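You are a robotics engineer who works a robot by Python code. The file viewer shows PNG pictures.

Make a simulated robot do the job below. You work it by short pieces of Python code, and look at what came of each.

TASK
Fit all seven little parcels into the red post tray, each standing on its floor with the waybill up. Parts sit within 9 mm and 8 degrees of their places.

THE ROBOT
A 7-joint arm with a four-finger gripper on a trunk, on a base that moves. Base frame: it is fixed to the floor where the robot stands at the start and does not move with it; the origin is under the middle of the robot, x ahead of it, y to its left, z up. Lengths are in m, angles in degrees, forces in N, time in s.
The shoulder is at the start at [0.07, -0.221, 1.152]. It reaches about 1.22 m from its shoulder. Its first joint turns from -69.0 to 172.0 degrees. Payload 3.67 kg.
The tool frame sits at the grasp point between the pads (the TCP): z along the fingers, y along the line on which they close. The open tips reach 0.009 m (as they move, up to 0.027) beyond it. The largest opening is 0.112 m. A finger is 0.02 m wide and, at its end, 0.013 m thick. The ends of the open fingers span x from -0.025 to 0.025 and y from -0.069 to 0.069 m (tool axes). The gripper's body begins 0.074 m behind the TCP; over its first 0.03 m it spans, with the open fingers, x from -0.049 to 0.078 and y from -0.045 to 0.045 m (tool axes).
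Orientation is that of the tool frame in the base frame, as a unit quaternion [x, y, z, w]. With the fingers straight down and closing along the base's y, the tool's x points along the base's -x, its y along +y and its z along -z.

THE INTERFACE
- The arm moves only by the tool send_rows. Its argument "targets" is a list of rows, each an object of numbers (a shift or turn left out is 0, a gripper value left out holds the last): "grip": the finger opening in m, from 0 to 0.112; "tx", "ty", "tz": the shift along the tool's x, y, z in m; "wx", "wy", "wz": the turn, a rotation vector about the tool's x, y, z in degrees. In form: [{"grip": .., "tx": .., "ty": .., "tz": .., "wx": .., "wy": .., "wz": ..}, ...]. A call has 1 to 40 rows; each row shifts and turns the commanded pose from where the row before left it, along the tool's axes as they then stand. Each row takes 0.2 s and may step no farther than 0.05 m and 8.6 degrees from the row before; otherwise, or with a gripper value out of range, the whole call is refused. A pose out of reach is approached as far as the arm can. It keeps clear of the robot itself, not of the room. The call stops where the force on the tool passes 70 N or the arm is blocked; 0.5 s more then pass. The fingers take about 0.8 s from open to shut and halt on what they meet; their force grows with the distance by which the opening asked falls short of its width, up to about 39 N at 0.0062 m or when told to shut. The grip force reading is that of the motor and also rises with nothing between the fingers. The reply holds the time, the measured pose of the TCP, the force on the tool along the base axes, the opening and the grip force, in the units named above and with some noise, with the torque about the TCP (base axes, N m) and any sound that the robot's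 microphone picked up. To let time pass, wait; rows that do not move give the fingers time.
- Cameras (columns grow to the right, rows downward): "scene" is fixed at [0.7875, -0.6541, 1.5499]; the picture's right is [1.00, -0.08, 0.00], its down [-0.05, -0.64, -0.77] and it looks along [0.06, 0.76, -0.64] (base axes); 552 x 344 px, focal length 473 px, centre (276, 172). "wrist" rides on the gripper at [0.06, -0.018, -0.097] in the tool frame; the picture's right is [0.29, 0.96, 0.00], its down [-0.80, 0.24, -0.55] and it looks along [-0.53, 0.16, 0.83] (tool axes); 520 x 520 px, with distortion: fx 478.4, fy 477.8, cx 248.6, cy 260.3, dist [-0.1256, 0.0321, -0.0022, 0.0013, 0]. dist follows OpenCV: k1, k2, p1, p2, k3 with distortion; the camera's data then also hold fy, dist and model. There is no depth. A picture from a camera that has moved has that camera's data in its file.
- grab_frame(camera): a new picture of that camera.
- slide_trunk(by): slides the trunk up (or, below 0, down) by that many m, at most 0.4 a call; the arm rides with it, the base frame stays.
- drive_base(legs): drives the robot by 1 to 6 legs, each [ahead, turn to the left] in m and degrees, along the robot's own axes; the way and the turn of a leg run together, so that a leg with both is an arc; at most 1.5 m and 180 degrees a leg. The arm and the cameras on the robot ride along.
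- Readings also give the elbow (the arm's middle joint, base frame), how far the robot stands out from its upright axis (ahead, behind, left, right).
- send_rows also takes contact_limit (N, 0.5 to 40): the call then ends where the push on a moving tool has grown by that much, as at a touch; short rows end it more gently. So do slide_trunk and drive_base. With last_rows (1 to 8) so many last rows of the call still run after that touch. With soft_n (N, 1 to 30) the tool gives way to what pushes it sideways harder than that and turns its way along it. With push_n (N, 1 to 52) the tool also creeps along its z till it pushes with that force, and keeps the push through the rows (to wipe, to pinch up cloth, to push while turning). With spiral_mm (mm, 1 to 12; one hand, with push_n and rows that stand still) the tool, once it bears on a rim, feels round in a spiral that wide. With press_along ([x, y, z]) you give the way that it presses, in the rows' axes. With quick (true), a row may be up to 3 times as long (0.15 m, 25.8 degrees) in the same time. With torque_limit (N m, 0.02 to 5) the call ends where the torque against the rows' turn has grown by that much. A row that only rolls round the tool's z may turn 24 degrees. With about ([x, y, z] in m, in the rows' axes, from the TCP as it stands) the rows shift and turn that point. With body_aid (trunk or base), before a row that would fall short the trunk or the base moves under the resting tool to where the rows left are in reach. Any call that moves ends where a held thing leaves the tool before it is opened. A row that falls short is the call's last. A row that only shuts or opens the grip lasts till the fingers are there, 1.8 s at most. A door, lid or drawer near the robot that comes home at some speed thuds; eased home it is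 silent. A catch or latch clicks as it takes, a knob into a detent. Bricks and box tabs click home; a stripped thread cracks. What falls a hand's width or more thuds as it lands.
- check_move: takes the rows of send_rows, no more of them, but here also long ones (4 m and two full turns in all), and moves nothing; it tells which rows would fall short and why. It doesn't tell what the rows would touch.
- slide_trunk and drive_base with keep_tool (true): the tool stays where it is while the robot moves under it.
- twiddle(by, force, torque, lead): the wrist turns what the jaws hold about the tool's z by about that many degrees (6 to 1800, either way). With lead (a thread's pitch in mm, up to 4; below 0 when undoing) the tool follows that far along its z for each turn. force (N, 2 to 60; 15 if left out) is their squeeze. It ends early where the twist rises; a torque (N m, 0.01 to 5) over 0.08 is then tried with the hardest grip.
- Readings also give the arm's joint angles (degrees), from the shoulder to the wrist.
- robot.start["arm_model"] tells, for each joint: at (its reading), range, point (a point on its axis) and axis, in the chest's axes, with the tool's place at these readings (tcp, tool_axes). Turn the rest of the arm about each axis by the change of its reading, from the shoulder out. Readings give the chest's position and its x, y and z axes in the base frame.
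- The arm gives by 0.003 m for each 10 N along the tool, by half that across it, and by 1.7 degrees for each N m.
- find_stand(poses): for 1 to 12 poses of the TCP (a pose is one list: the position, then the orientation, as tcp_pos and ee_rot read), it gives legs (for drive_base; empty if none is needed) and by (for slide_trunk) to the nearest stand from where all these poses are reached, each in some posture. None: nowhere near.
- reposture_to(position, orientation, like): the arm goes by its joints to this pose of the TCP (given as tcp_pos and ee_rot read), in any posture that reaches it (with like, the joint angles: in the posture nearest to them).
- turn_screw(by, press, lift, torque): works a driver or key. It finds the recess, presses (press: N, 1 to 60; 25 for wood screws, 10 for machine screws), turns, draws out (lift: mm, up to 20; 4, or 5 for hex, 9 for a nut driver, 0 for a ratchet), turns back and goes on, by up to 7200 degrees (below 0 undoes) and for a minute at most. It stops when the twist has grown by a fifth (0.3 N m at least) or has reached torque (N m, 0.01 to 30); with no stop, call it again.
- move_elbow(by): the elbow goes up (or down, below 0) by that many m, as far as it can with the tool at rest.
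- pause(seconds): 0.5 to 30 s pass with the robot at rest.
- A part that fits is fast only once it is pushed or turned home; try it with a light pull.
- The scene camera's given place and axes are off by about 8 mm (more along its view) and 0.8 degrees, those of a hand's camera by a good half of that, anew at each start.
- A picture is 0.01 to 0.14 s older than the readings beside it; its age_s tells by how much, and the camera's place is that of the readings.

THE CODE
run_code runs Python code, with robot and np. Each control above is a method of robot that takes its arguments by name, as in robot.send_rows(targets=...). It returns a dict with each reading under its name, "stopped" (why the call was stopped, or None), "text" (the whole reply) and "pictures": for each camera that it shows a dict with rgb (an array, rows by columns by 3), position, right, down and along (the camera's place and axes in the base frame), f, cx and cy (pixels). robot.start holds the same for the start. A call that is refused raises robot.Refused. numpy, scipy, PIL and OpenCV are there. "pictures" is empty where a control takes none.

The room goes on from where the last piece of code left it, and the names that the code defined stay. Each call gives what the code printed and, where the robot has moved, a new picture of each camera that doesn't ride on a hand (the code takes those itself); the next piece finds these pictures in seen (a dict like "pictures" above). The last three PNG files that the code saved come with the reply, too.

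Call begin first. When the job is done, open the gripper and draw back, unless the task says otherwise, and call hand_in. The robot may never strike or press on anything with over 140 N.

Request:
begin()

```text
The code runs in /workdir/runs/start0.
t: 0.0
tcp_pos: [0.6587, -0.2815, 1.1119]
ee_rot: [0.0, 1.0, 0.0, -0.001]
contact_force: [-0.5, 0.1, 0.3]
ft_torque: [0.02, -0.01, 0.01]
gripper_width: 0.1121
grasp_force: 0.0
joint angles: [160.3, 2.1, -5.4, 112.3, -0.2, -47.9, -5.6]
elbow: [0.2793, -0.2436, 1.6296]
trunk travel left (down, up): [-0.6, 0.24]
robot x, y, heading: [0.0005, -0.0026, -0.3]
stands out: [0.717, 0.28, 0.3, 0.36]
chest position: [-0.0005, -0.0006, 1.1522]
chest axes: [[1.0, 0.0, -0.0001], [0.0, 1.0, 0.0003], [0.0001, -0.0003, 1.0]]
at 0 s; pictures: scene
```

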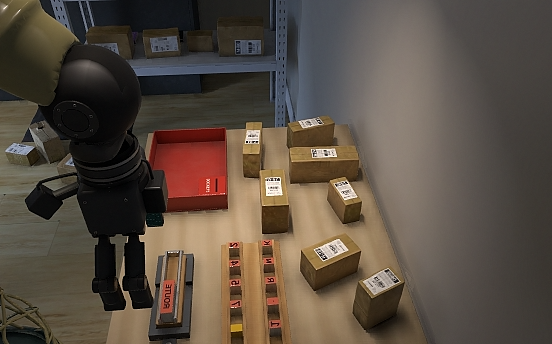

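```python
import cv2, json
from PIL import Image
print({k:(v if k not in('pictures','text') else None) for k,v in robot.start.items()})
p=robot.start['pictures']['scene']
print({k:v for k,v in p.items() if k!='rgb'})
Image.fromarray(p['rgb']).resize((1656,1032),Image.LANCZOS).save('s.png')
r=robot.grab_frame(camera='wrist')
p=r['pictures']['wrist']
print({k:v for k,v in p.items() if k!='rgb'})
Image.fromarray(p['rgb']).resize((1040,1040),Image.LANCZOS).save('w.png')
```

```text
{'stopped': None, 'text': None, 't': 0.0, 'tcp_pos': [0.6587, -0.2815, 1.1119], 'ee_rot': [0.0, 1.0, 0.0, -0.001], 'contact_force': [-0.5, 0.1, 0.3], 'ft_torque': [0.02, -0.01, 0.01], 'gripper_width': 0.1121, 'grasp_force': 0.0, 'joint angles': [160.3, 2.1, -5.4, 112.3, -0.2, -47.9, -5.6], 'elbow': [0.2793, -0.2436, 1.6296], 'trunk travel left (down, up)': [-0.6, 0.24], 'robot x, y, heading': [0.0005, -0.0026, -0.3], 'stands out': [0.717, 0.28, 0.3, 0.36], 'chest position': [-0.0005, -0.0006, 1.1522], 'chest axes': [[1.0, 0.0, -0.0001], [0.0, 1.0, 0.0003], [0.0001, -0.0003, 1.0]], 'pictures': None, 'arm_model': {'at': [160.31, 2.08, -5.35, 112.3, -0.21, -47.9, -5.59], 'range': [[-66.0, 170.0], [-23.0, 147.0], [-147.0, 147.0], [2.0, 144.0], [-164.0, 164.0], [-115.0, 115.0], [-172.0, 172.0]], 'point': [[0.0698, -0.1358, 0.0001], [0.0698, -0.2211, 0.0002], [0.1223, -0.2267, 0.147], [0.2791, -0.2432, 0.4771], [0.4169, -0.2569, 0.4013], [0.658, -0.2806, 0.1826], [0.658, -0.2807, 0.1276]], 'axis': [[0.0, -1.0, 0.0003], [0.9416, -0.0001, -0.3367], [0.3365, -0.036, 0.941], [0.1, 0.995, 0.0023], [0.7387, -0.0727, -0.6701], [-0.0975, -0.9952, 0.0005], [0.0004, -0.0005, -1.0]], 'slides': [False, False, False, False, False, False, False], 'tcp': [0.6581, -0.2807, -0.0389], 'tool_axes': [[-1.0, 0.0, -0.0004],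 [0.0, 1.0, -0.0005], [0.0004, -0.0005, -1.0]]}}
{'position': array([ 0.7875, -0.6541,  1.5499]), 'right': array([ 0.9966, -0.0824,  0.    ]), 'down': array([-0.0528, -0.6392, -0.7672]), 'along': array([ 0.0632,  0.7646, -0.6414]), 'f': 472.6, 'cx': 276.0, 'cy': 172.0, 'age_s': 0.087}
{'position': array([ 0.5987, -0.3   ,  1.2097]), 'right': array([-2.897e-01,  9.571e-01,  2.000e-04]), 'down': array([0.797 , 0.2411, 0.5538]), 'along': array([ 0.5301,  0.1606, -0.8326]), 'f': 478.4, 'cx': 248.6, 'cy': 260.3, 'fy': 477.8, 'dist': array([-0.1256,  0.0321, -0.0022,  0.0013,  0.    ]), 'model': 'radial', 'age_s': 0.052}
at 0 s; pictures: s.png, w.png
```

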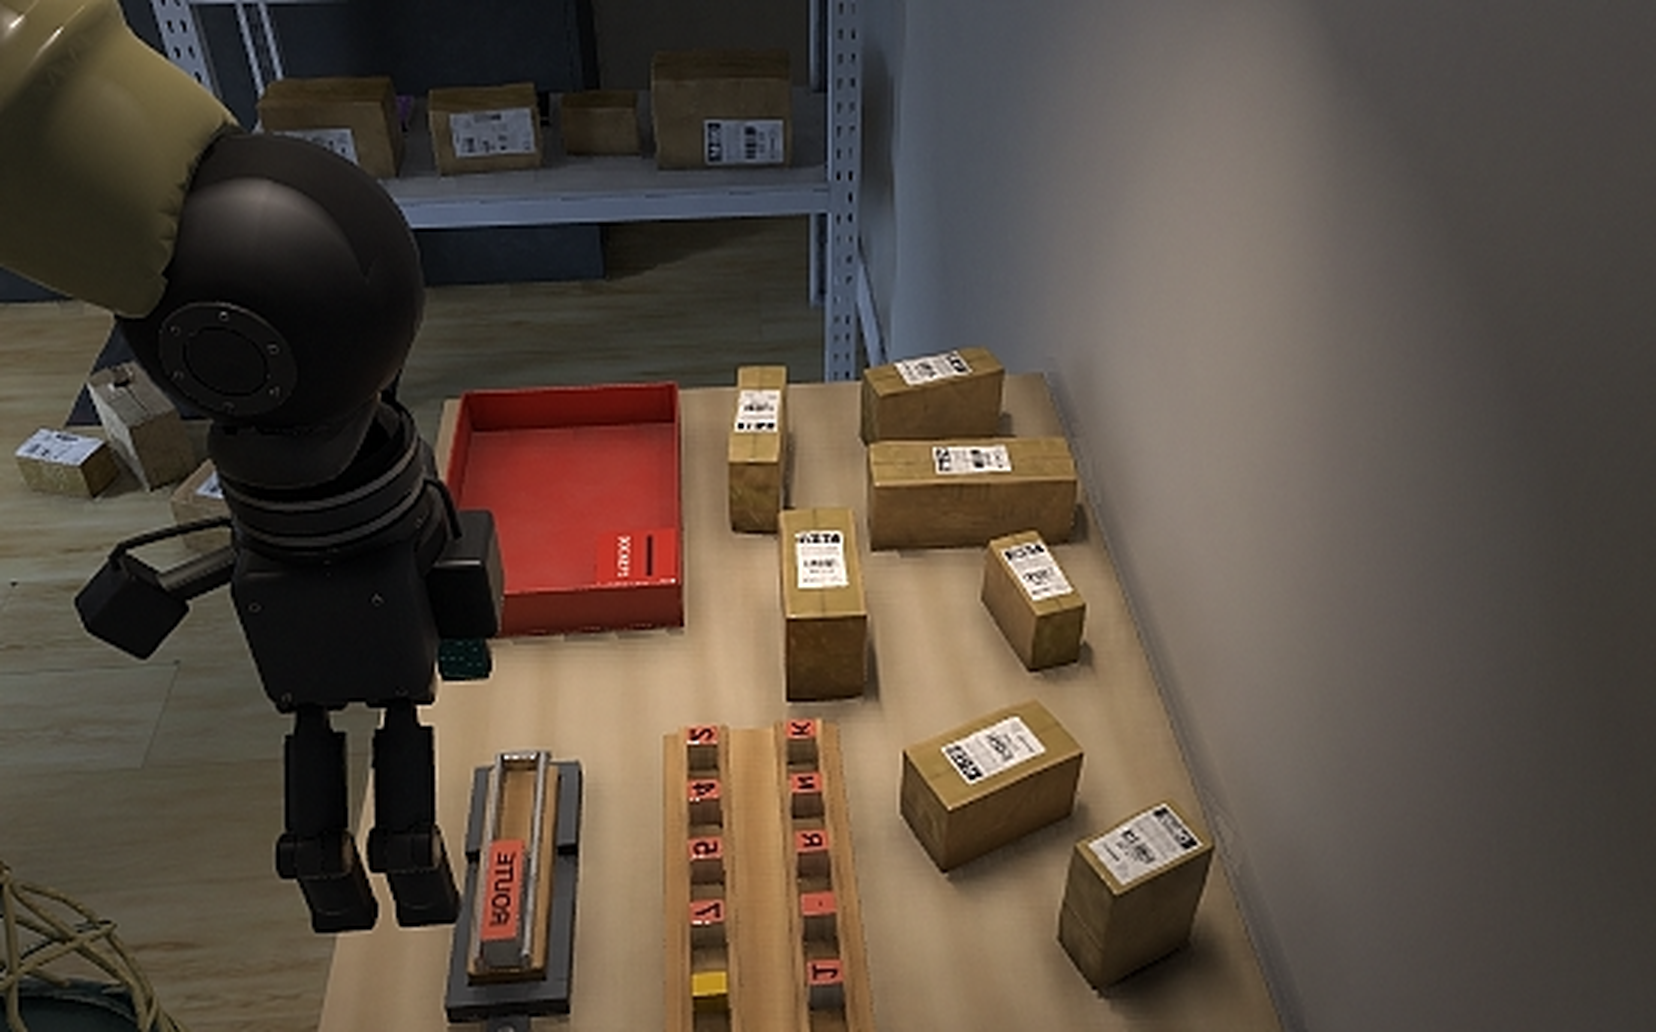

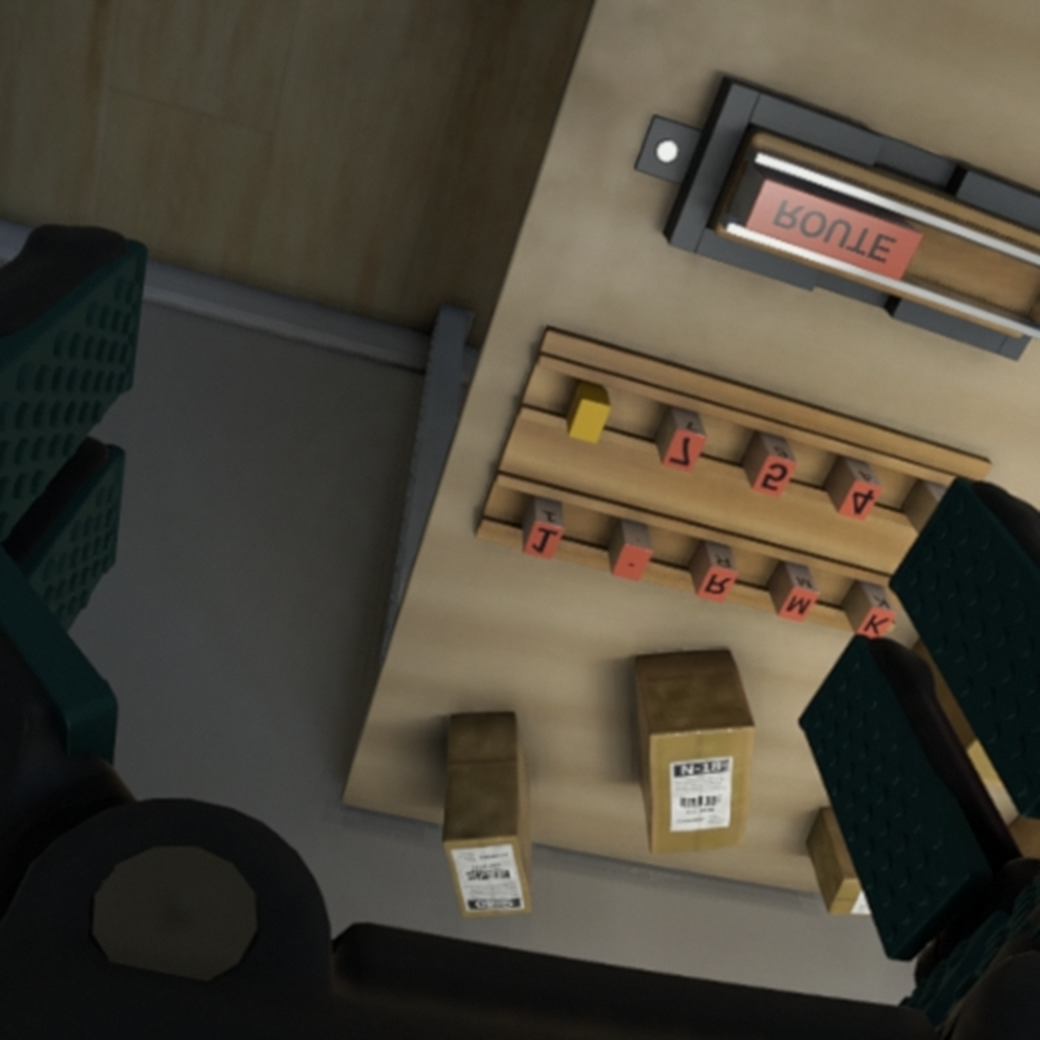

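```python
from scipy.spatial.transform import Rotation as Rot
import pickle
def camR(p): return np.array([p['right'],p['down'],p['along']]).T
def Kd(p):
    K=np.array([[p['f'],0,p['cx']],[0,p.get('fy',p['f']),p['cy']],[0,0,1.]])
    return K,np.array(p.get('dist',np.zeros(5)),float)
def ray(p,uv):
    K,d=Kd(p)
    n=cv2.undistortPointsIter(np.array(uv,float).reshape(-1,1,2),K,d,None,None,(3,50,1e-9)).reshape(-1,2)
    v=np.c_[n,np.ones(len(n))]@camR(p).T
    return v/np.linalg.norm(v,axis=1)[:,None]
def onz(p,uv,z):
    v=ray(p,uv);o=np.array(p['position'])
    return o+v*((z-o[2])/v[:,2])[:,None]
def proj(p,X):
    X=np.atleast_2d(X);K,d=Kd(p)
    c=(X-p['position'])@camR(p)
    x=c[:,0]/c[:,2];y=c[:,1]/c[:,2];r2=x*x+y*y
    k=1+d[0]*r2+d[1]*r2*r2
    xd=x*k+2*d[2]*x*y+d[3]*(r2+2*x*x);yd=y*k+d[2]*(r2+2*y*y)+2*d[3]*x*y
    return np.c_[K[0,0]*xd+K[0,2],K[1,1]*yd+K[1,2]]
def tri(obs):
    A=np.zeros((3,3));b=np.zeros(3)
    for p,uv in obs:
        v=ray(p,[uv])[0];M=np.eye(3)-np.outer(v,v);A+=M;b+=M@p['position']
    X=np.linalg.solve(A,b)
    return X,[np.round(proj(p,X)[0]-uv,1) for p,uv in obs]
S0=robot.start['pictures']['scene'];W0=p
for a,b in [((710,985),(586,428)),((707,912),(682,452)),((826,972),(542,542)),((802,730),(875,625)),((947,868),(636,658)),((1098,990),(450,714)),((943,805),(650,733))]:
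    print(tri([(S0,np.array(a)/3-1/3),(W0,np.array(b)/2-.25)]))
```

```text
(array([ 0.76143034, -0.21655588,  0.86136896]), [array([ 1.8, -3.5]), array([-4.1, -6.2])])
(array([ 0.75956644, -0.17480215,  0.8661788 ]), [array([ 1.1, -2.4]), array([-3.1, -4.2])])
(array([ 0.823955  , -0.21373817,  0.85857369]), [array([ 1. , -2.5]), array([-2.8, -3.9])])
(array([ 0.82052756, -0.0480138 ,  0.86786454]), [array([ 0.1, -0.8]), array([-1.3, -1.1])])
(array([ 0.90369432, -0.1316009 ,  0.82754827]), [array([ 0.2, -0.7]), array([-0.8, -0.9])])
(array([ 0.98019904, -0.214559  ,  0.81846334]), [array([ 0.4, -1.5]), array([-1.4, -1.8])])
(array([ 0.89732632, -0.13397051,  0.8900424 ]), [array([ 0. , -0.1]), array([-0.2, -0.1])])
at 0 s; pictures: none, as the robot has not moved
```

```python
def sc(uv,z): return np.round(onz(S0,np.array(uv,float).reshape(-1,2)/3-1/3,z),3)
print('table',sc([(446,400),(1045,373),(1280,1030),(320,1030)],0.82))
print('tray bottom',sc([(683,626),(500,636),(678,425),(470,432)],0.82))
print('tray top',sc([(682,580),(678,384),(462,392)],0.86))
for n,uv in dict(A=[(731,530),(780,531)],B=[(786,700),(864,696)],C=[(870,549),(1075,541)],D=[(1001,420),(864,442)],E=[(1033,670),(1079,660),(982,600)],F=[(947,868),(1075,815),(903,815)],G=[(1098,990),(1190,940),(1060,940)]).items(): print(n,sc(uv,0.82))
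q=[0,1,0,0]
poses=[[x,y,z]+q for x,y in [(0.65,0.1),(0.65,0.35),(1.05,0.35),(1.03,-0.22)] for z in (0.86,1.1)]
print(robot.find_stand(poses=poses)['text'])
```

```text
table [[ 0.533  0.406  0.82 ]
 [ 1.073  0.404  0.82 ]
 [ 1.074 -0.251  0.82 ]
 [ 0.538 -0.207  0.82 ]]
tray bottom [[0.742 0.1   0.82 ]
 [0.609 0.101 0.82 ]
 [0.739 0.351 0.82 ]
 [0.56  0.356 0.82 ]]
tray top [[0.744 0.107 0.86 ]
 [0.741 0.356 0.86 ]
 [0.559 0.359 0.86 ]]
A [[0.781 0.206 0.82 ]
 [0.819 0.202 0.82 ]]
B [[0.813 0.021 0.82 ]
 [0.868 0.02  0.82 ]]
C [[0.888 0.175 0.82 ]
 [1.05  0.171 0.82 ]]
D [[1.02  0.335 0.82 ]
 [0.898 0.313 0.82 ]]
E [[0.99  0.035 0.82 ]
 [1.025 0.042 0.82 ]
 [0.966 0.11  0.82 ]]
F [[ 0.904 -0.128  0.82 ]
 [ 0.992 -0.094  0.82 ]
 [ 0.882 -0.085  0.82 ]]
G [[ 0.978 -0.218  0.82 ]
 [ 1.04  -0.19   0.82 ]
 [ 0.963 -0.184  0.82 ]]
legs: [[0.0, 56.3], [0.2704, 0.0], [0.0, -41.3]]
by: 0.0
at 0 s; pictures: scene
```

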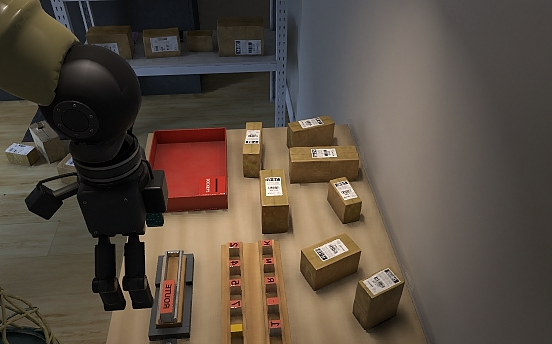

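```python
ST={'r':robot.start}
def upd(r):
    if 'tcp_pos' in r: ST['r']=r
    return r
def pose():
    r=ST['r'];return np.array(r['tcp_pos']),Rot.from_quat(r['ee_rot'])
def Rdown(yaw=0,tilt=0,tiltx=0):
    # yaw about base z; tilt about tool y; tiltx about tool x
    return Rot.from_euler('z',yaw,degrees=True)*Rot.from_quat([0,1,0,0])*Rot.from_euler('y',tilt,degrees=True)*Rot.from_euler('x',tiltx,degrees=True)
def mkrows(p0,R0,p1,R1,step=0.04,astep=7,grip=None,n=None):
    p0=np.array(p0,float);p1=np.array(p1,float)
    rv=(R0.inv()*R1).as_rotvec()
    if n is None: n=int(max(1,np.ceil(np.linalg.norm(p1-p0)/step),np.ceil(np.degrees(np.linalg.norm(rv))/astep)))
    rows=[];R=R0
    for i in range(n):
        t=R.inv().apply((p1-p0)/n);w=np.degrees(rv/n)
        row=dict(tx=float(t[0]),ty=float(t[1]),tz=float(t[2]),wx=float(w[0]),wy=float(w[1]),wz=float(w[2]))
        if grip is not None: row['grip']=float(grip)
        rows.append(row);R=R*Rot.from_rotvec(rv/n)
    return rows
def brief(r):
    R=Rot.from_quat(r['ee_rot']);M=R.as_matrix()
    yaw=np.degrees(np.arctan2(-M[1,0],-M[0,0]))
    print('t',r.get('t'),'tcp',r['tcp_pos'],'yaw %.1f'%yaw,'z',np.round(M[:,2],3),'F',r['contact_force'],'w',r['gripper_width'],'gf',r['grasp_force'],'stop',r['stopped'])
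def goto(p1,R1=None,step=0.04,astep=7,grip=None,check=True,verbose=True,**kw):
    p0,R0=pose()
    if R1 is None:R1=R0
    rows=mkrows(p0,R0,p1,R1,step,astep,grip)
    if check and len(rows)<=40:
        c=robot.check_move(targets=rows)
        ST['c']=c
        if 'short' in c['text'] and 'none' not in c['text'].lower().split('short')[1][:30]:
            print('CHECK:',c['text'])
    for i in range(0,len(rows),40):
        r=upd(robot.send_rows(targets=rows[i:i+40],**kw))
        if r['stopped']:break
    if verbose or r['stopped']:brief(r)
    return r
PICS=[]
def snap(name=None,scale=2):
    r=robot.grab_frame(camera='wrist');upd(r)
    p=dict(r['pictures']['wrist']);p['tcp'],R=pose();p['q']=R.as_quat();p['grip']=ST['r']['gripper_width']
    PICS.append(p)
    if name: Image.fromarray(p['rgb']).resize((520*scale,520*scale),Image.LANCZOS).save(name)
    print('pic',len(PICS)-1)
    return p
p0,R0=pose()
c=robot.check_move(targets=mkrows(p0,R0,[0.62,0.15,1.15],Rdown(0,15)))
print(c)
print(onz(S0,[(20,320),(40,150),(0,290)],0.0),onz(S0,[(20,320)],0.3))
print(robot.grab_frame(camera='wrist').keys())
```

```text
{'stopped': None, 'text': 'every row is in reach', 'every row is in reach': '', 'pictures': {}}
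[[-7.94760755e-02  4.16594233e-01  0.00000000e+00]
 [-3.17976116e-01  1.48388251e+00  0.00000000e+00]
 [-2.02405689e-01  5.61183229e-01 -2.22044605e-16]] [[0.08833657 0.20934972 0.3       ]]
dict_keys(['stopped', 'text', 'taken', 'pictures'])
at 0 s; pictures: scene
```

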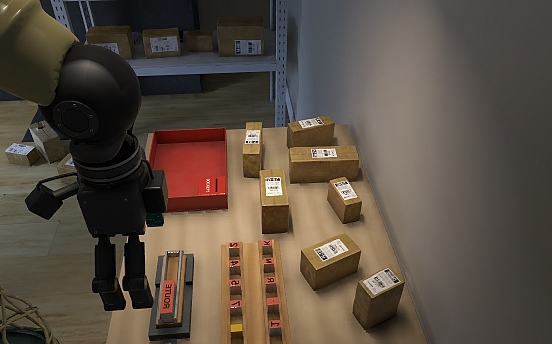

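```python
def goto(p1,R1=None,step=0.04,astep=7,grip=None,check=True,verbose=True,**kw):
    p0,R0=pose()
    if R1 is None:R1=R0
    rows=mkrows(p0,R0,p1,R1,step,astep,grip)
    if check and len(rows)<=40:
        c=robot.check_move(targets=rows)
        if not c['text'].startswith('every row is in reach'):
            raise RuntimeError('CHECK: '+c['text'])
    for i in range(0,len(rows),40):
        r=upd(robot.send_rows(targets=rows[i:i+40],**kw))
        if r['stopped']:break
    if verbose or r['stopped']:brief(r)
    return r
r=goto([0.58,0.17,1.10],Rdown(0,15))
print(r['text'])
p=snap('w.png')
```

```text
t 2.9 tcp [0.579, 0.1701, 1.1001] yaw 0.1 z [-0.254 -0.002 -0.967] F [0.2, 0.2, -0.4] w 0.1121 gf 0.0 stop None
t: 2.9
tcp_pos: [0.579, 0.1701, 1.1001]
ee_rot: [-0.001, 0.992, -0.001, -0.128]
contact_force: [0.2, 0.2, -0.4]
ft_torque: [-0.03, -0.01, 0.01]
gripper_width: 0.1121
grasp_force: 0.0
joint angles: [150.9, -10.7, 36.5, 98.9, -0.3, -63.3, 37.9]
elbow: [0.3429, -0.1048, 1.5808]
joints allow a turn about the tool's z of: [10.0, -260.0]
trunk travel left (down, up): [-0.6, 0.24]
robot x, y, heading: [0.0005, -0.0026, -0.3]
stands out: [0.706, 0.28, 0.3, 0.3]
chest position: [0.0, 0.0008, 1.1529]
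chest axes: [[1.0, -0.0002, 0.0], [0.0002, 1.0, -0.0003], [0.0, 0.0003, 1.0]]
pic 0
at 3 s; pictures: scene, w.png
```

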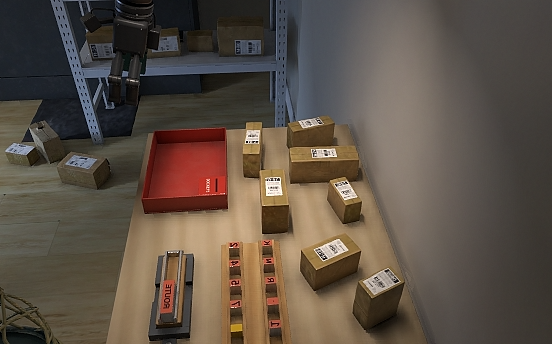

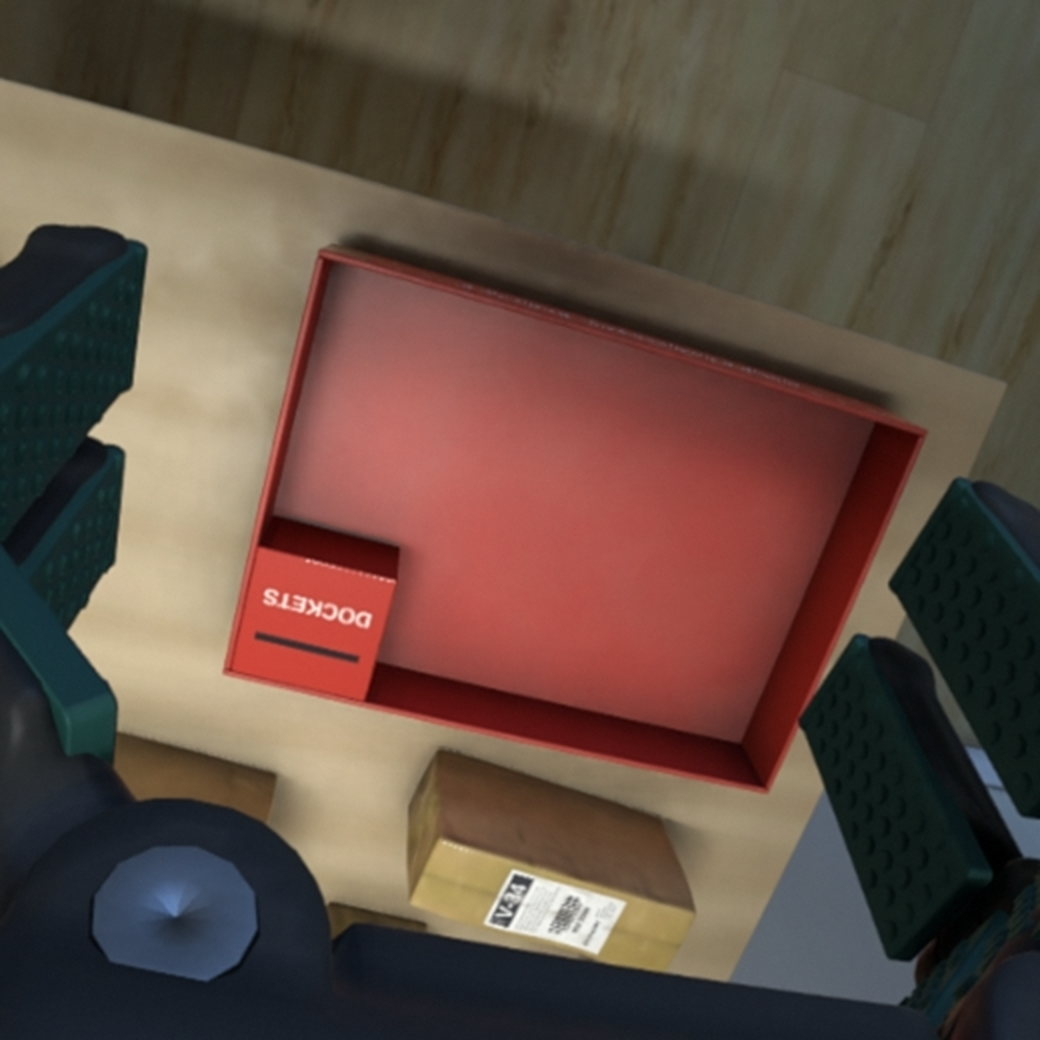

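```python
r=goto([0.50,0.22,1.15],Rdown(0,45))
p=snap('w.png')
print(onz(p,[(260,20),(260,260),(60,60),(460,60)],0))
```

```text
t 4.5 tcp [0.5006, 0.2201, 1.1513] yaw -0.1 z [-0.707  0.003 -0.707] F [-0.4, 0.4, 0.0] w 0.1121 gf 0.1 stop None
pic 1
[[-0.50251728  0.2857861   0.        ]
 [ 0.24177753  0.43931011  0.        ]
 [-0.17936671 -0.23862468  0.        ]
 [-0.61700642  0.98654404  0.        ]]
at 4 s; pictures: scene, w.png
```

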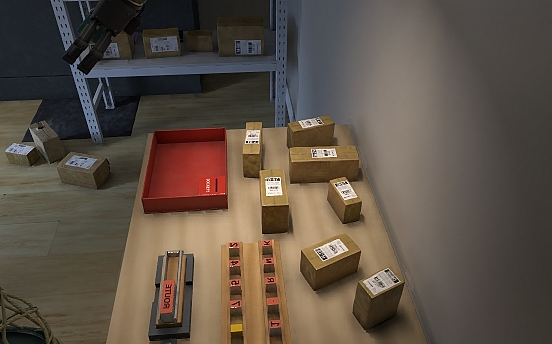

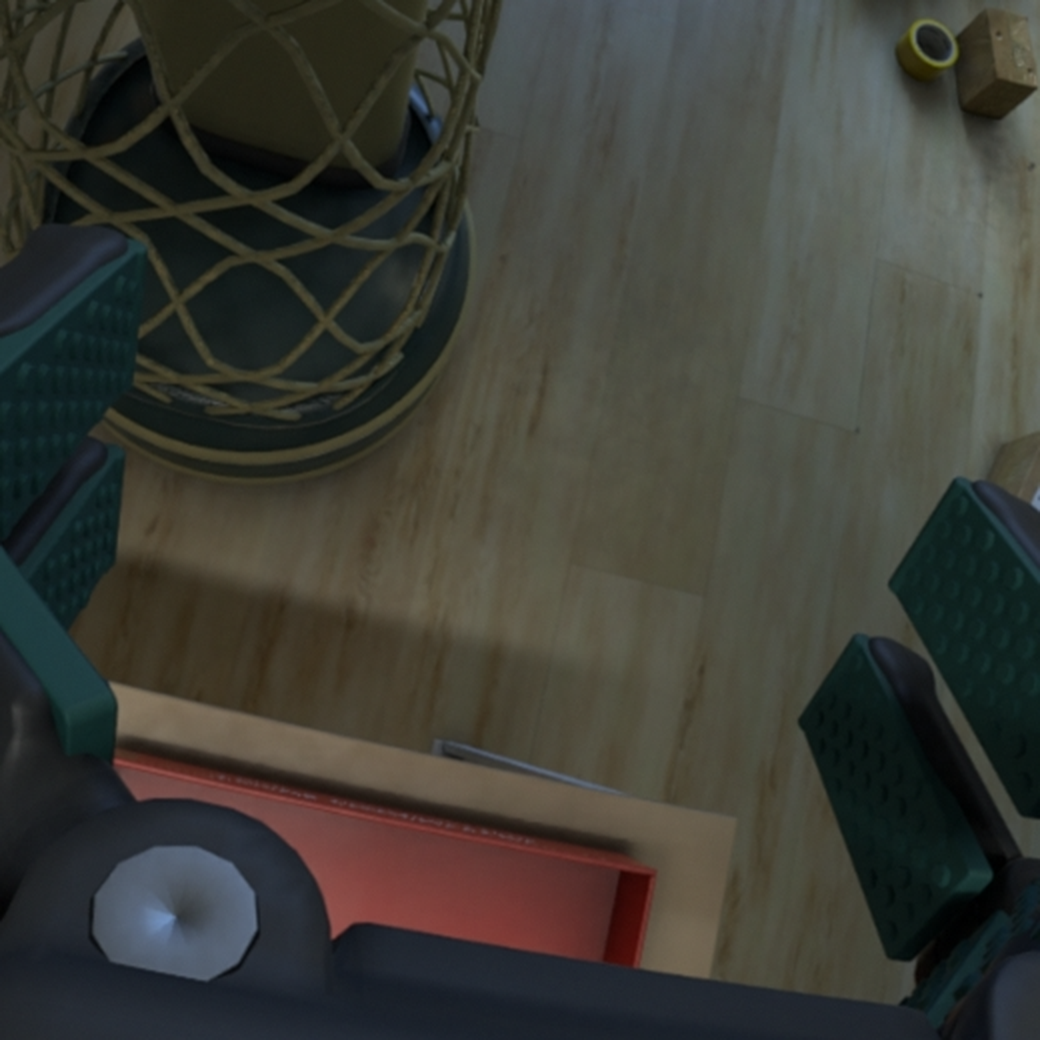

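```python
r=goto([0.50,0.0,1.15],Rdown(0,0))
r=upd(robot.drive_base(legs=[[0,55],[0.27,0],[0,-55]]))
print(r['text'])
```

```text
t 7.2 tcp [0.5006, 0.0013, 1.1499] yaw 0.3 z [-0.008 -0.    -1.   ] F [0.2, -0.5, 0.4] w 0.1121 gf 0.2 stop None
t: 14.0
tcp_pos: [0.6569, 0.2243, 1.1496]
ee_rot: [-0.002, 1.0, 0.002, -0.002]
contact_force: [0.3, 0.1, 0.7]
ft_torque: [0.0, 0.03, 0.01]
gripper_width: 0.1121
grasp_force: 0.1
joint angles: [166.3, 8.5, 35.9, 124.4, -18.9, -50.8, 46.1]
elbow: [0.3806, -0.0546, 1.6455]
trunk travel left (down, up): [-0.6, 0.24]
robot x, y, heading: [0.1539, 0.2238, 0.0]
stands out: [0.571, 0.28, 0.3, 0.366]
chest position: [0.1583, 0.224, 1.1519]
chest axes: [[1.0, 0.0024, -0.0004], [-0.0024, 1.0, 0.0], [0.0004, 0.0, 1.0]]
at 14 s; pictures: scene
```

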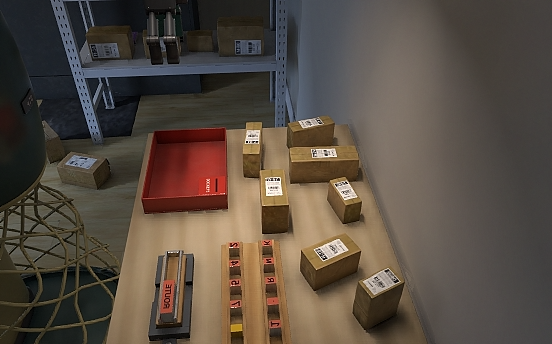

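```python
views=[([0.64,0.21,1.07],Rdown(0,20)),([0.78,0.22,1.09],Rdown(0,15)),([0.88,0.24,1.08],Rdown(0,10)),([0.84,0.05,1.08],Rdown(0,10)),([0.87,-0.17,1.07],Rdown(0,10))]
for P,R in views:
    goto(P,R); robot.pause(seconds=0.5); snap()
def sheet(ids,name,cols=2,scale=1.5):
    s=int(520*scale);rows=(len(ids)+cols-1)//cols
    im=Image.new('RGB',(s*cols,s*rows))
    for k,i in enumerate(ids): im.paste(Image.fromarray(PICS[i]['rgb']).resize((s,s),Image.LANCZOS),((k%cols)*s,(k//cols)*s))
    im.save(name)
sheet([2,3],'a.png',scale=2);sheet([4,5],'b.png',scale=2);sheet([6],'c.png',cols=1,scale=2)
print(ST['r']['text'])
```

```text
t 15.7 tcp [0.6415, 0.21, 1.0694] yaw -0.0 z [-0.337  0.    -0.941] F [0.1, -0.5, 0.9] w 0.1121 gf 0.1 stop None
pic 2
t 18.1 tcp [0.7808, 0.2214, 1.0883] yaw -0.1 z [-0.262  0.    -0.965] F [-0.1, 0.7, 0.8] w 0.1121 gf 0.1 stop None
pic 3
t 19.8 tcp [0.8783, 0.2389, 1.0795] yaw 0.0 z [-0.177  0.002 -0.984] F [0.6, 0.8, -0.4] w 0.1121 gf 0.0 stop None
pic 4
t 21.9 tcp [0.8402, 0.0506, 1.0822] yaw 0.0 z [-0.175  0.002 -0.985] F [-0.5, 0.4, -0.6] w 0.1121 gf 0.1 stop None
pic 5
t 24.2 tcp [0.872, -0.1706, 1.0701] yaw 0.1 z [-0.169 -0.002 -0.986] F [1.1, 0.4, -0.2] w 0.1121 gf 0.0 stop None
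pic 6
t: 24.2
tcp_pos: [0.872, -0.1706, 1.0701]
ee_rot: [-0.001, 0.996, -0.001, -0.085]
contact_force: [1.1, 0.4, -0.2]
ft_torque: [-0.01, 0.03, 0.03]
gripper_width: 0.1121
grasp_force: 0.0
joint angles: [148.5, 31.0, 10.6, 97.4, -35.6, -67.8, 14.1]
elbow: [0.4941, -0.2584, 1.5155]
joints allow a turn about the tool's z of: [210.0, -200.0]
trunk travel left (down, up): [-0.6, 0.24]
robot x, y, heading: [0.1539, 0.2238, 0.1]
stands out: [0.811, 0.28, 0.3, 0.571]
chest position: [0.1562, 0.2229, 1.1511]
chest axes: [[1.0, 0.0037, 0.0], [-0.0037, 1.0, -0.0004], [0.0, 0.0004, 1.0]]
at 25 s; pictures: scene, c.png
```

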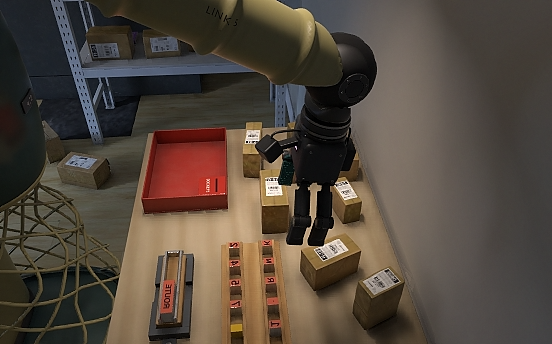

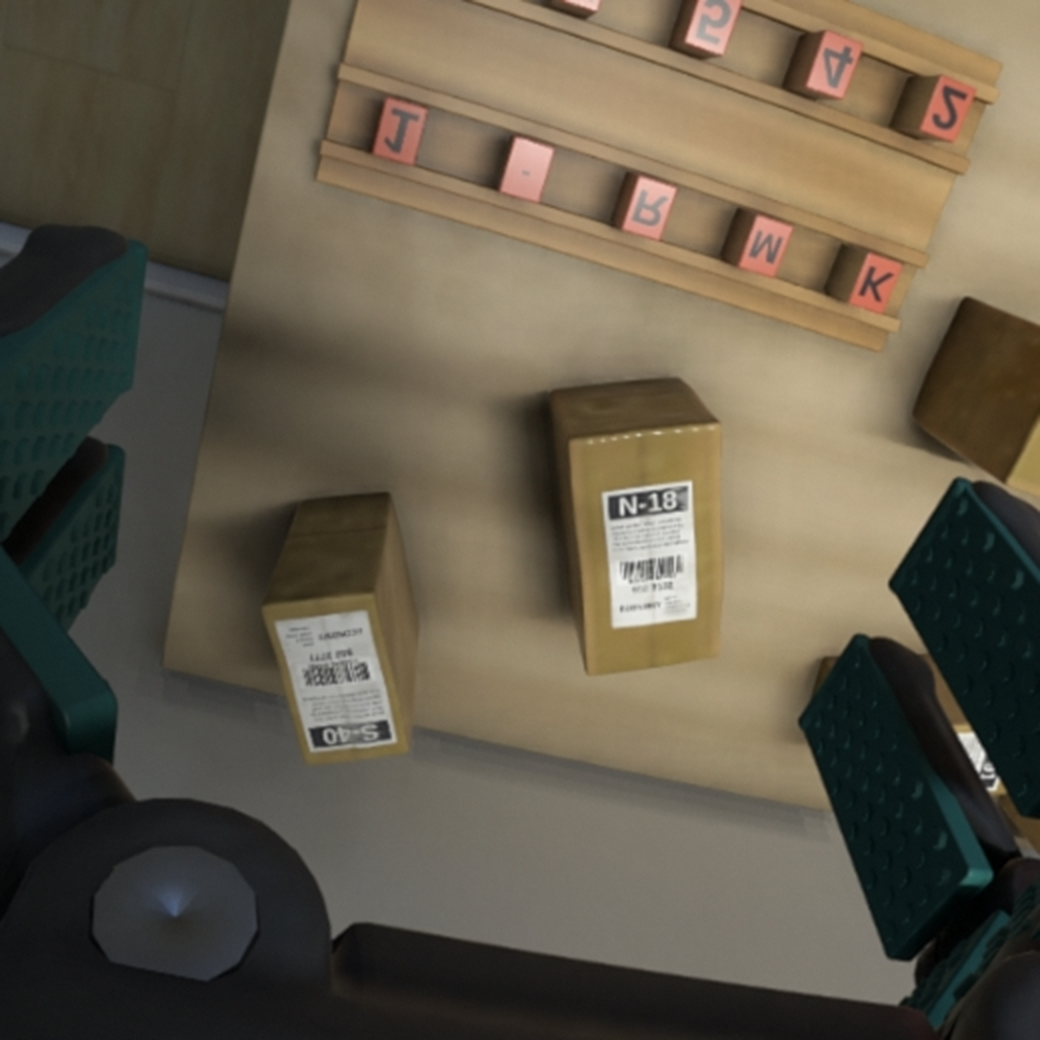

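View /workdir/runs/start0/a.png

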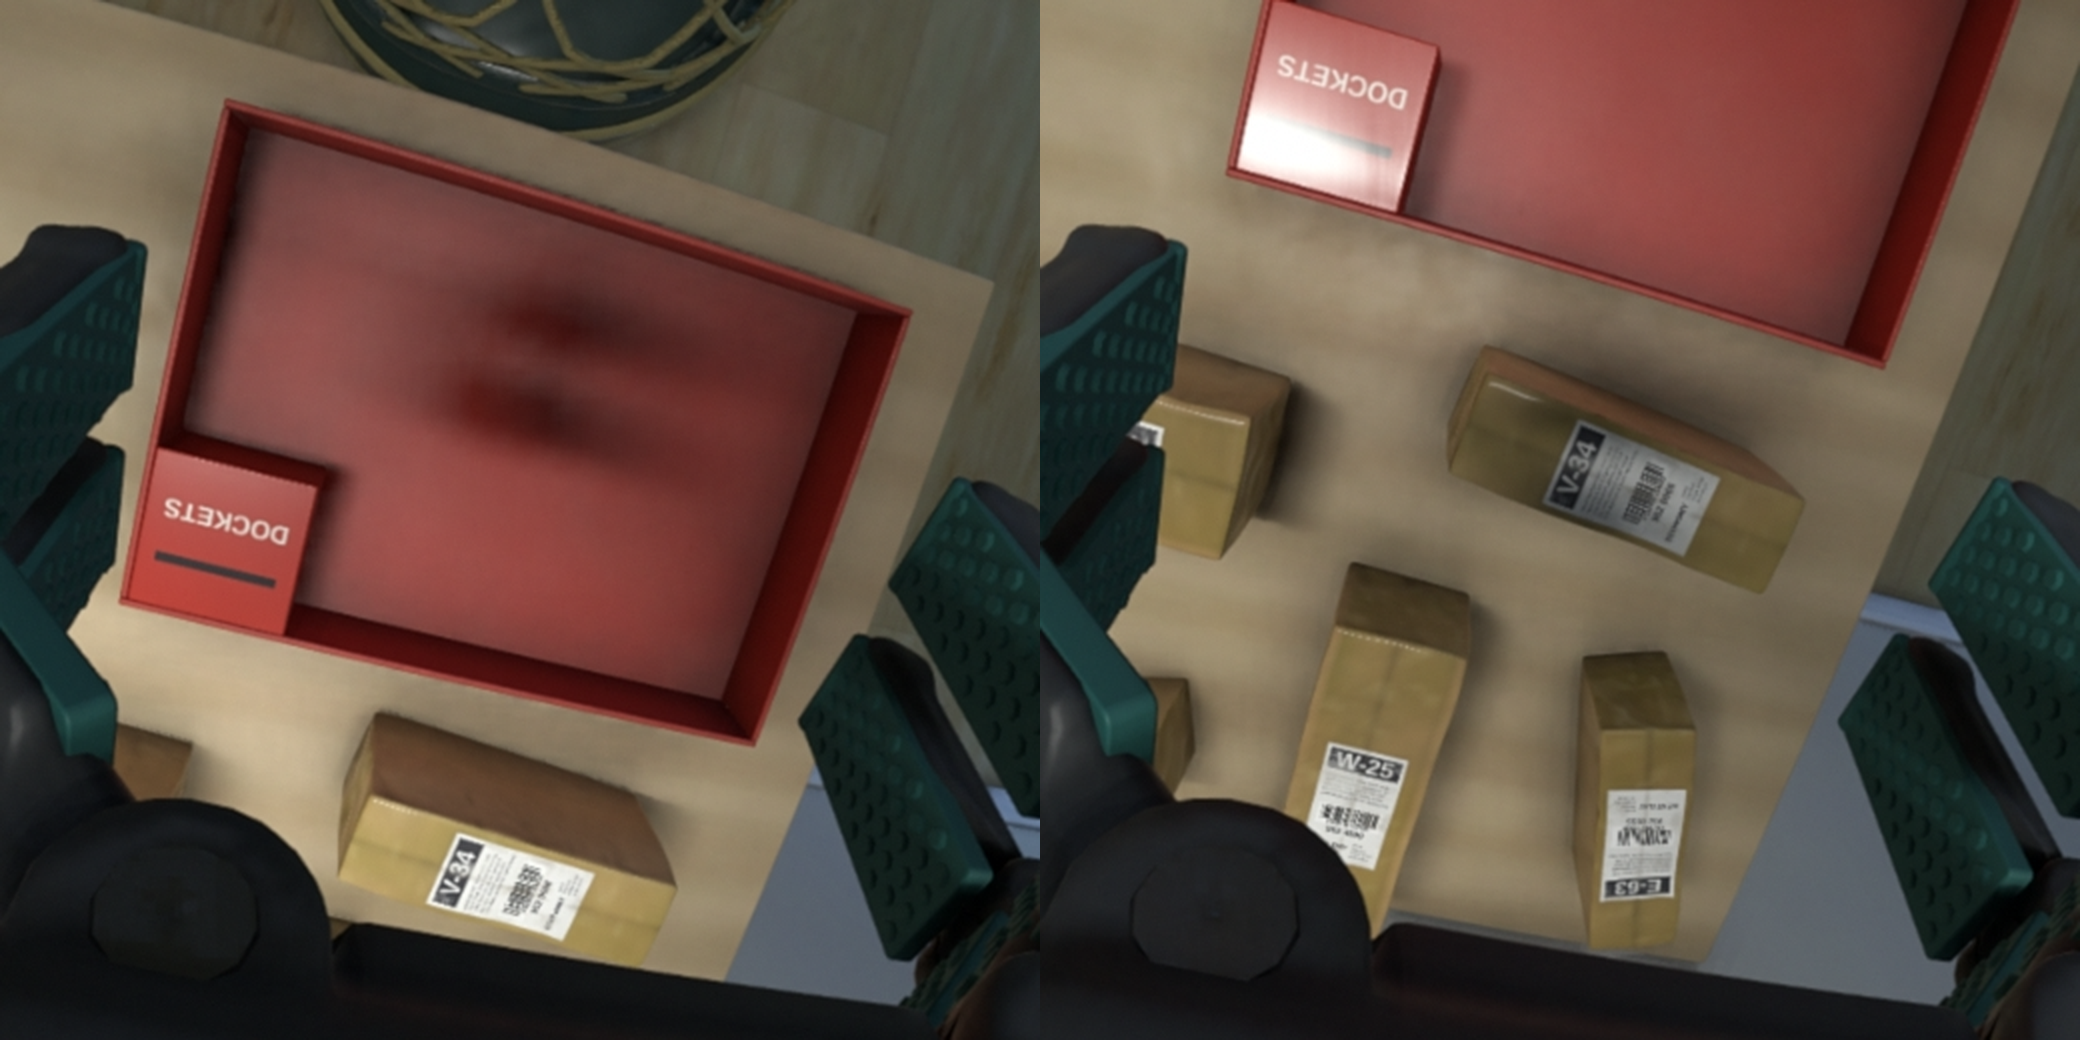

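View /workdir/runs/start0/b.png

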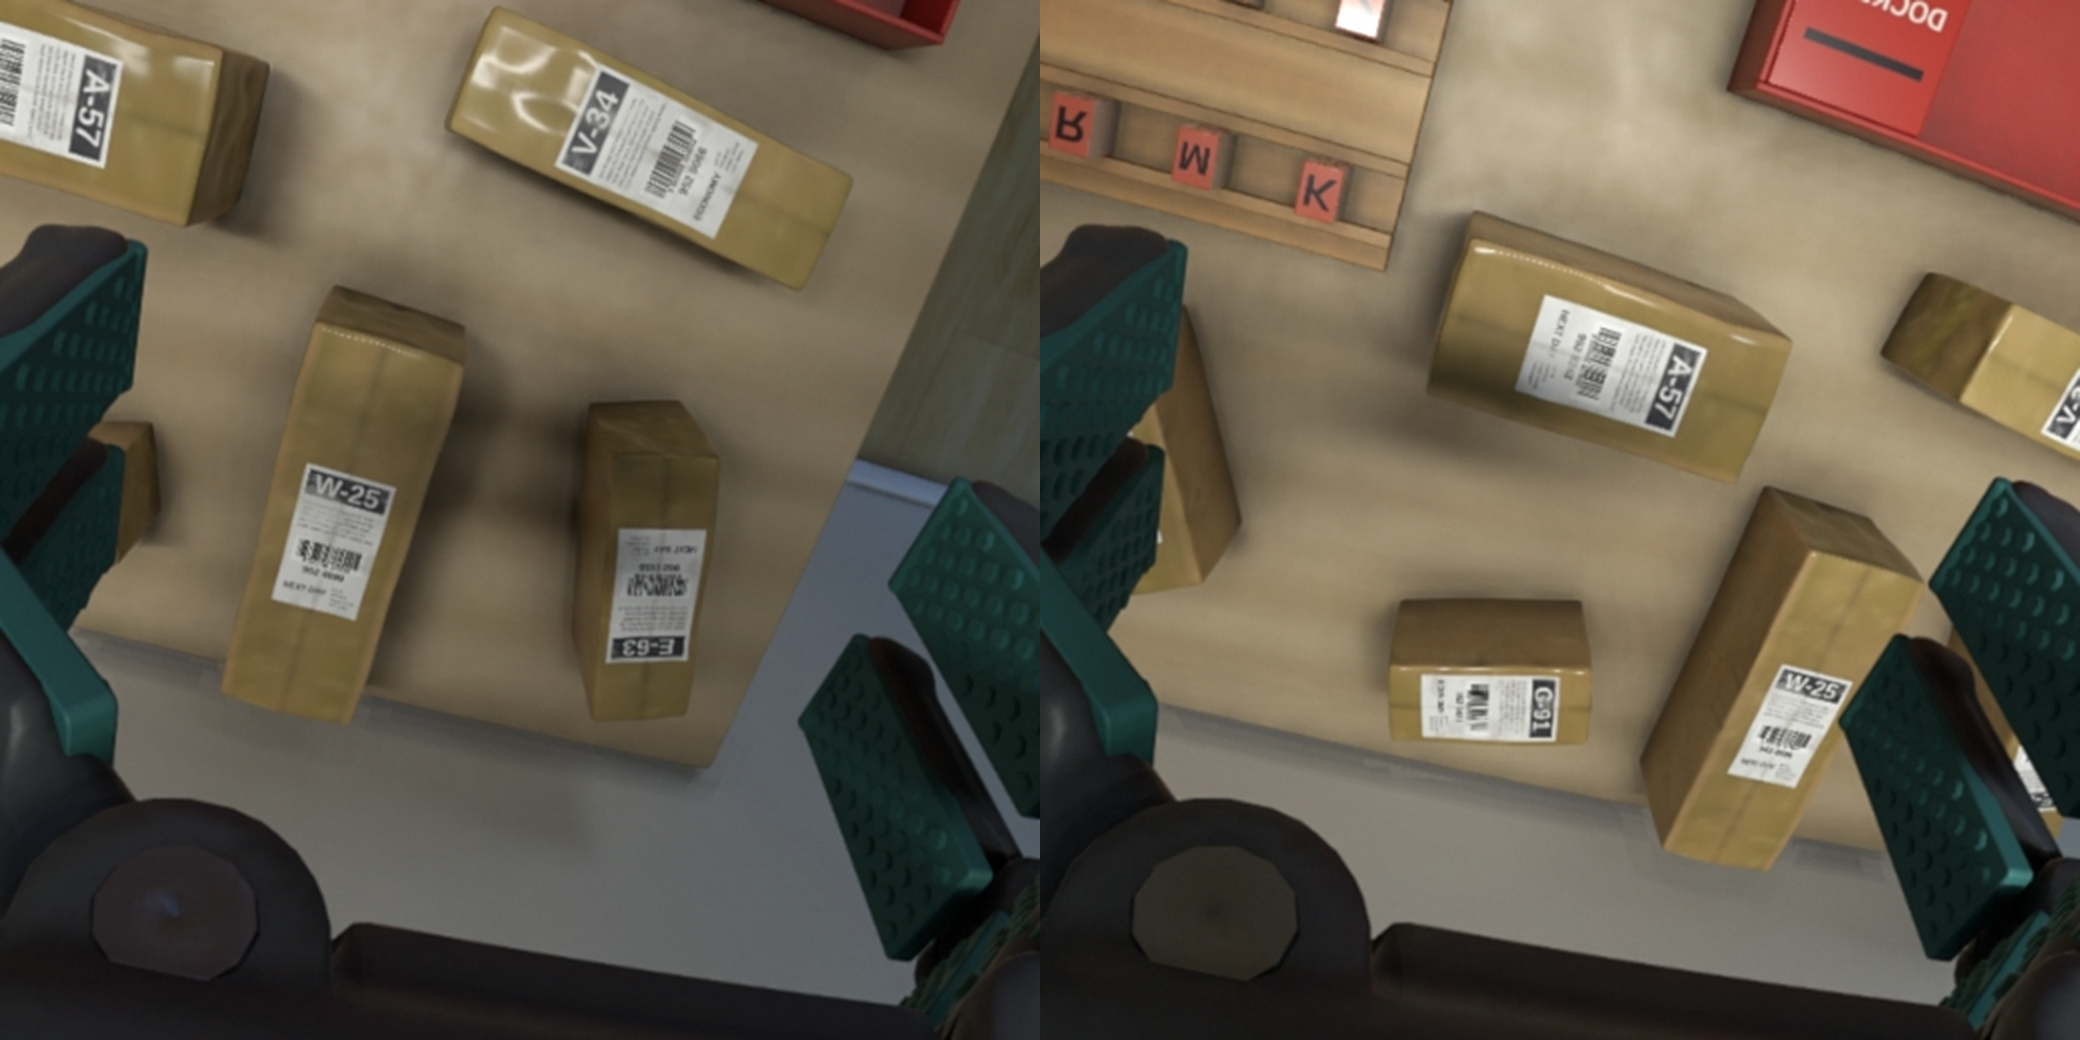

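```python
views=[([0.92,-0.17,1.07],Rdown(80,10)),([0.92,0.03,1.08],Rdown(80,10)),([0.90,0.23,1.08],Rdown(80,10)),([0.68,0.19,1.08],Rdown(80,10)),
 ([0.66,0.21,1.09],Rdown(0,5)),([0.66,0.26,1.08],Rdown(-90,10)),([0.89,0.29,1.08],Rdown(-90,10)),([0.90,0.10,1.08],Rdown(-90,10)),([0.91,-0.12,1.07],Rdown(-90,10))]
for P,R in views:
    try:
        goto(P,R); robot.pause(seconds=0.5); snap(); print(ST['r']['joint angles'])
    except RuntimeError as e: print(e)
n=len(PICS)
sheet([7,8],'a.png',scale=2);sheet([9,10],'b.png',scale=2);sheet(list(range(11,n)),'c.png',cols=3,scale=1.3)
```

```text
t 28.2 tcp [0.9182, -0.1695, 1.0702] yaw 80.1 z [-0.033 -0.168 -0.985] F [-0.5, -1.2, 0.9] w 0.1121 gf 0.1 stop None
pic 7
[142.9, 36.7, 23.8, 96.1, -57.2, -70.9, -51.6]
t 30.3 tcp [0.9191, 0.0313, 1.0792] yaw 80.2 z [-0.034 -0.177 -0.984] F [-0.5, -0.8, 1.0] w 0.1121 gf 0.0 stop None
pic 8
[139.2, 22.8, 32.9, 97.1, -50.1, -69.7, -38.8]
t 33.2 tcp [0.8997, 0.2283, 1.0808] yaw 80.0 z [-0.025 -0.172 -0.985] F [0.1, -0.5, 0.5] w 0.1121 gf 0.1 stop None
pic 9
[136.2, 8.3, 41.5, 93.0, -43.6, -69.5, -28.2]
t 35.9 tcp [0.6803, 0.1909, 1.0775] yaw 79.6 z [-0.028 -0.169 -0.985] F [1.0, -0.2, -0.6] w 0.1121 gf 0.1 stop None
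pic 10
[151.3, 14.7, 42.6, 124.3, -43.2, -59.4, -13.9]
t 39.2 tcp [0.6608, 0.2095, 1.0921] yaw 0.1 z [-0.086  0.004 -0.996] F [1.1, 0.3, 0.1] w 0.1121 gf 0.1 stop None
pic 11
[162.6, 5.0, 31.1, 125.6, -14.5, -47.1, 39.9]
t 42.7 tcp [0.6606, 0.2608, 1.0797] yaw -89.9 z [-0.002  0.168 -0.986] F [0.1, 0.7, -0.2] w 0.1121 gf 0.0 stop None
pic 12
[168.6, -7.5, 25.6, 127.6, 17.7, -36.0, 102.7]
t 44.8 tcp [0.8876, 0.289, 1.0803] yaw -89.8 z [-0.005  0.173 -0.985] F [0.0, 0.8, -0.2] w 0.1121 gf 0.0 stop None
pic 13
[149.5, -11.5, 16.8, 96.4, 14.0, -48.7, 101.3]
t 46.7 tcp [0.8987, 0.1011, 1.0785] yaw -90.2 z [ 0.002  0.182 -0.983] F [0.7, 0.1, -0.7] w 0.1121 gf 0.0 stop None
pic 14
[150.1, 1.2, 7.4, 101.6, 7.7, -47.8, 91.0]
t 49.5 tcp [0.9116, -0.1199, 1.0723] yaw -90.2 z [ 0.     0.169 -0.986] F [0.1, -0.6, 0.2] w 0.1121 gf 0.1 stop None
pic 15
[149.2, 14.6, -4.1, 97.4, -1.0, -52.0, 80.0]
at 50 s; pictures: scene
```

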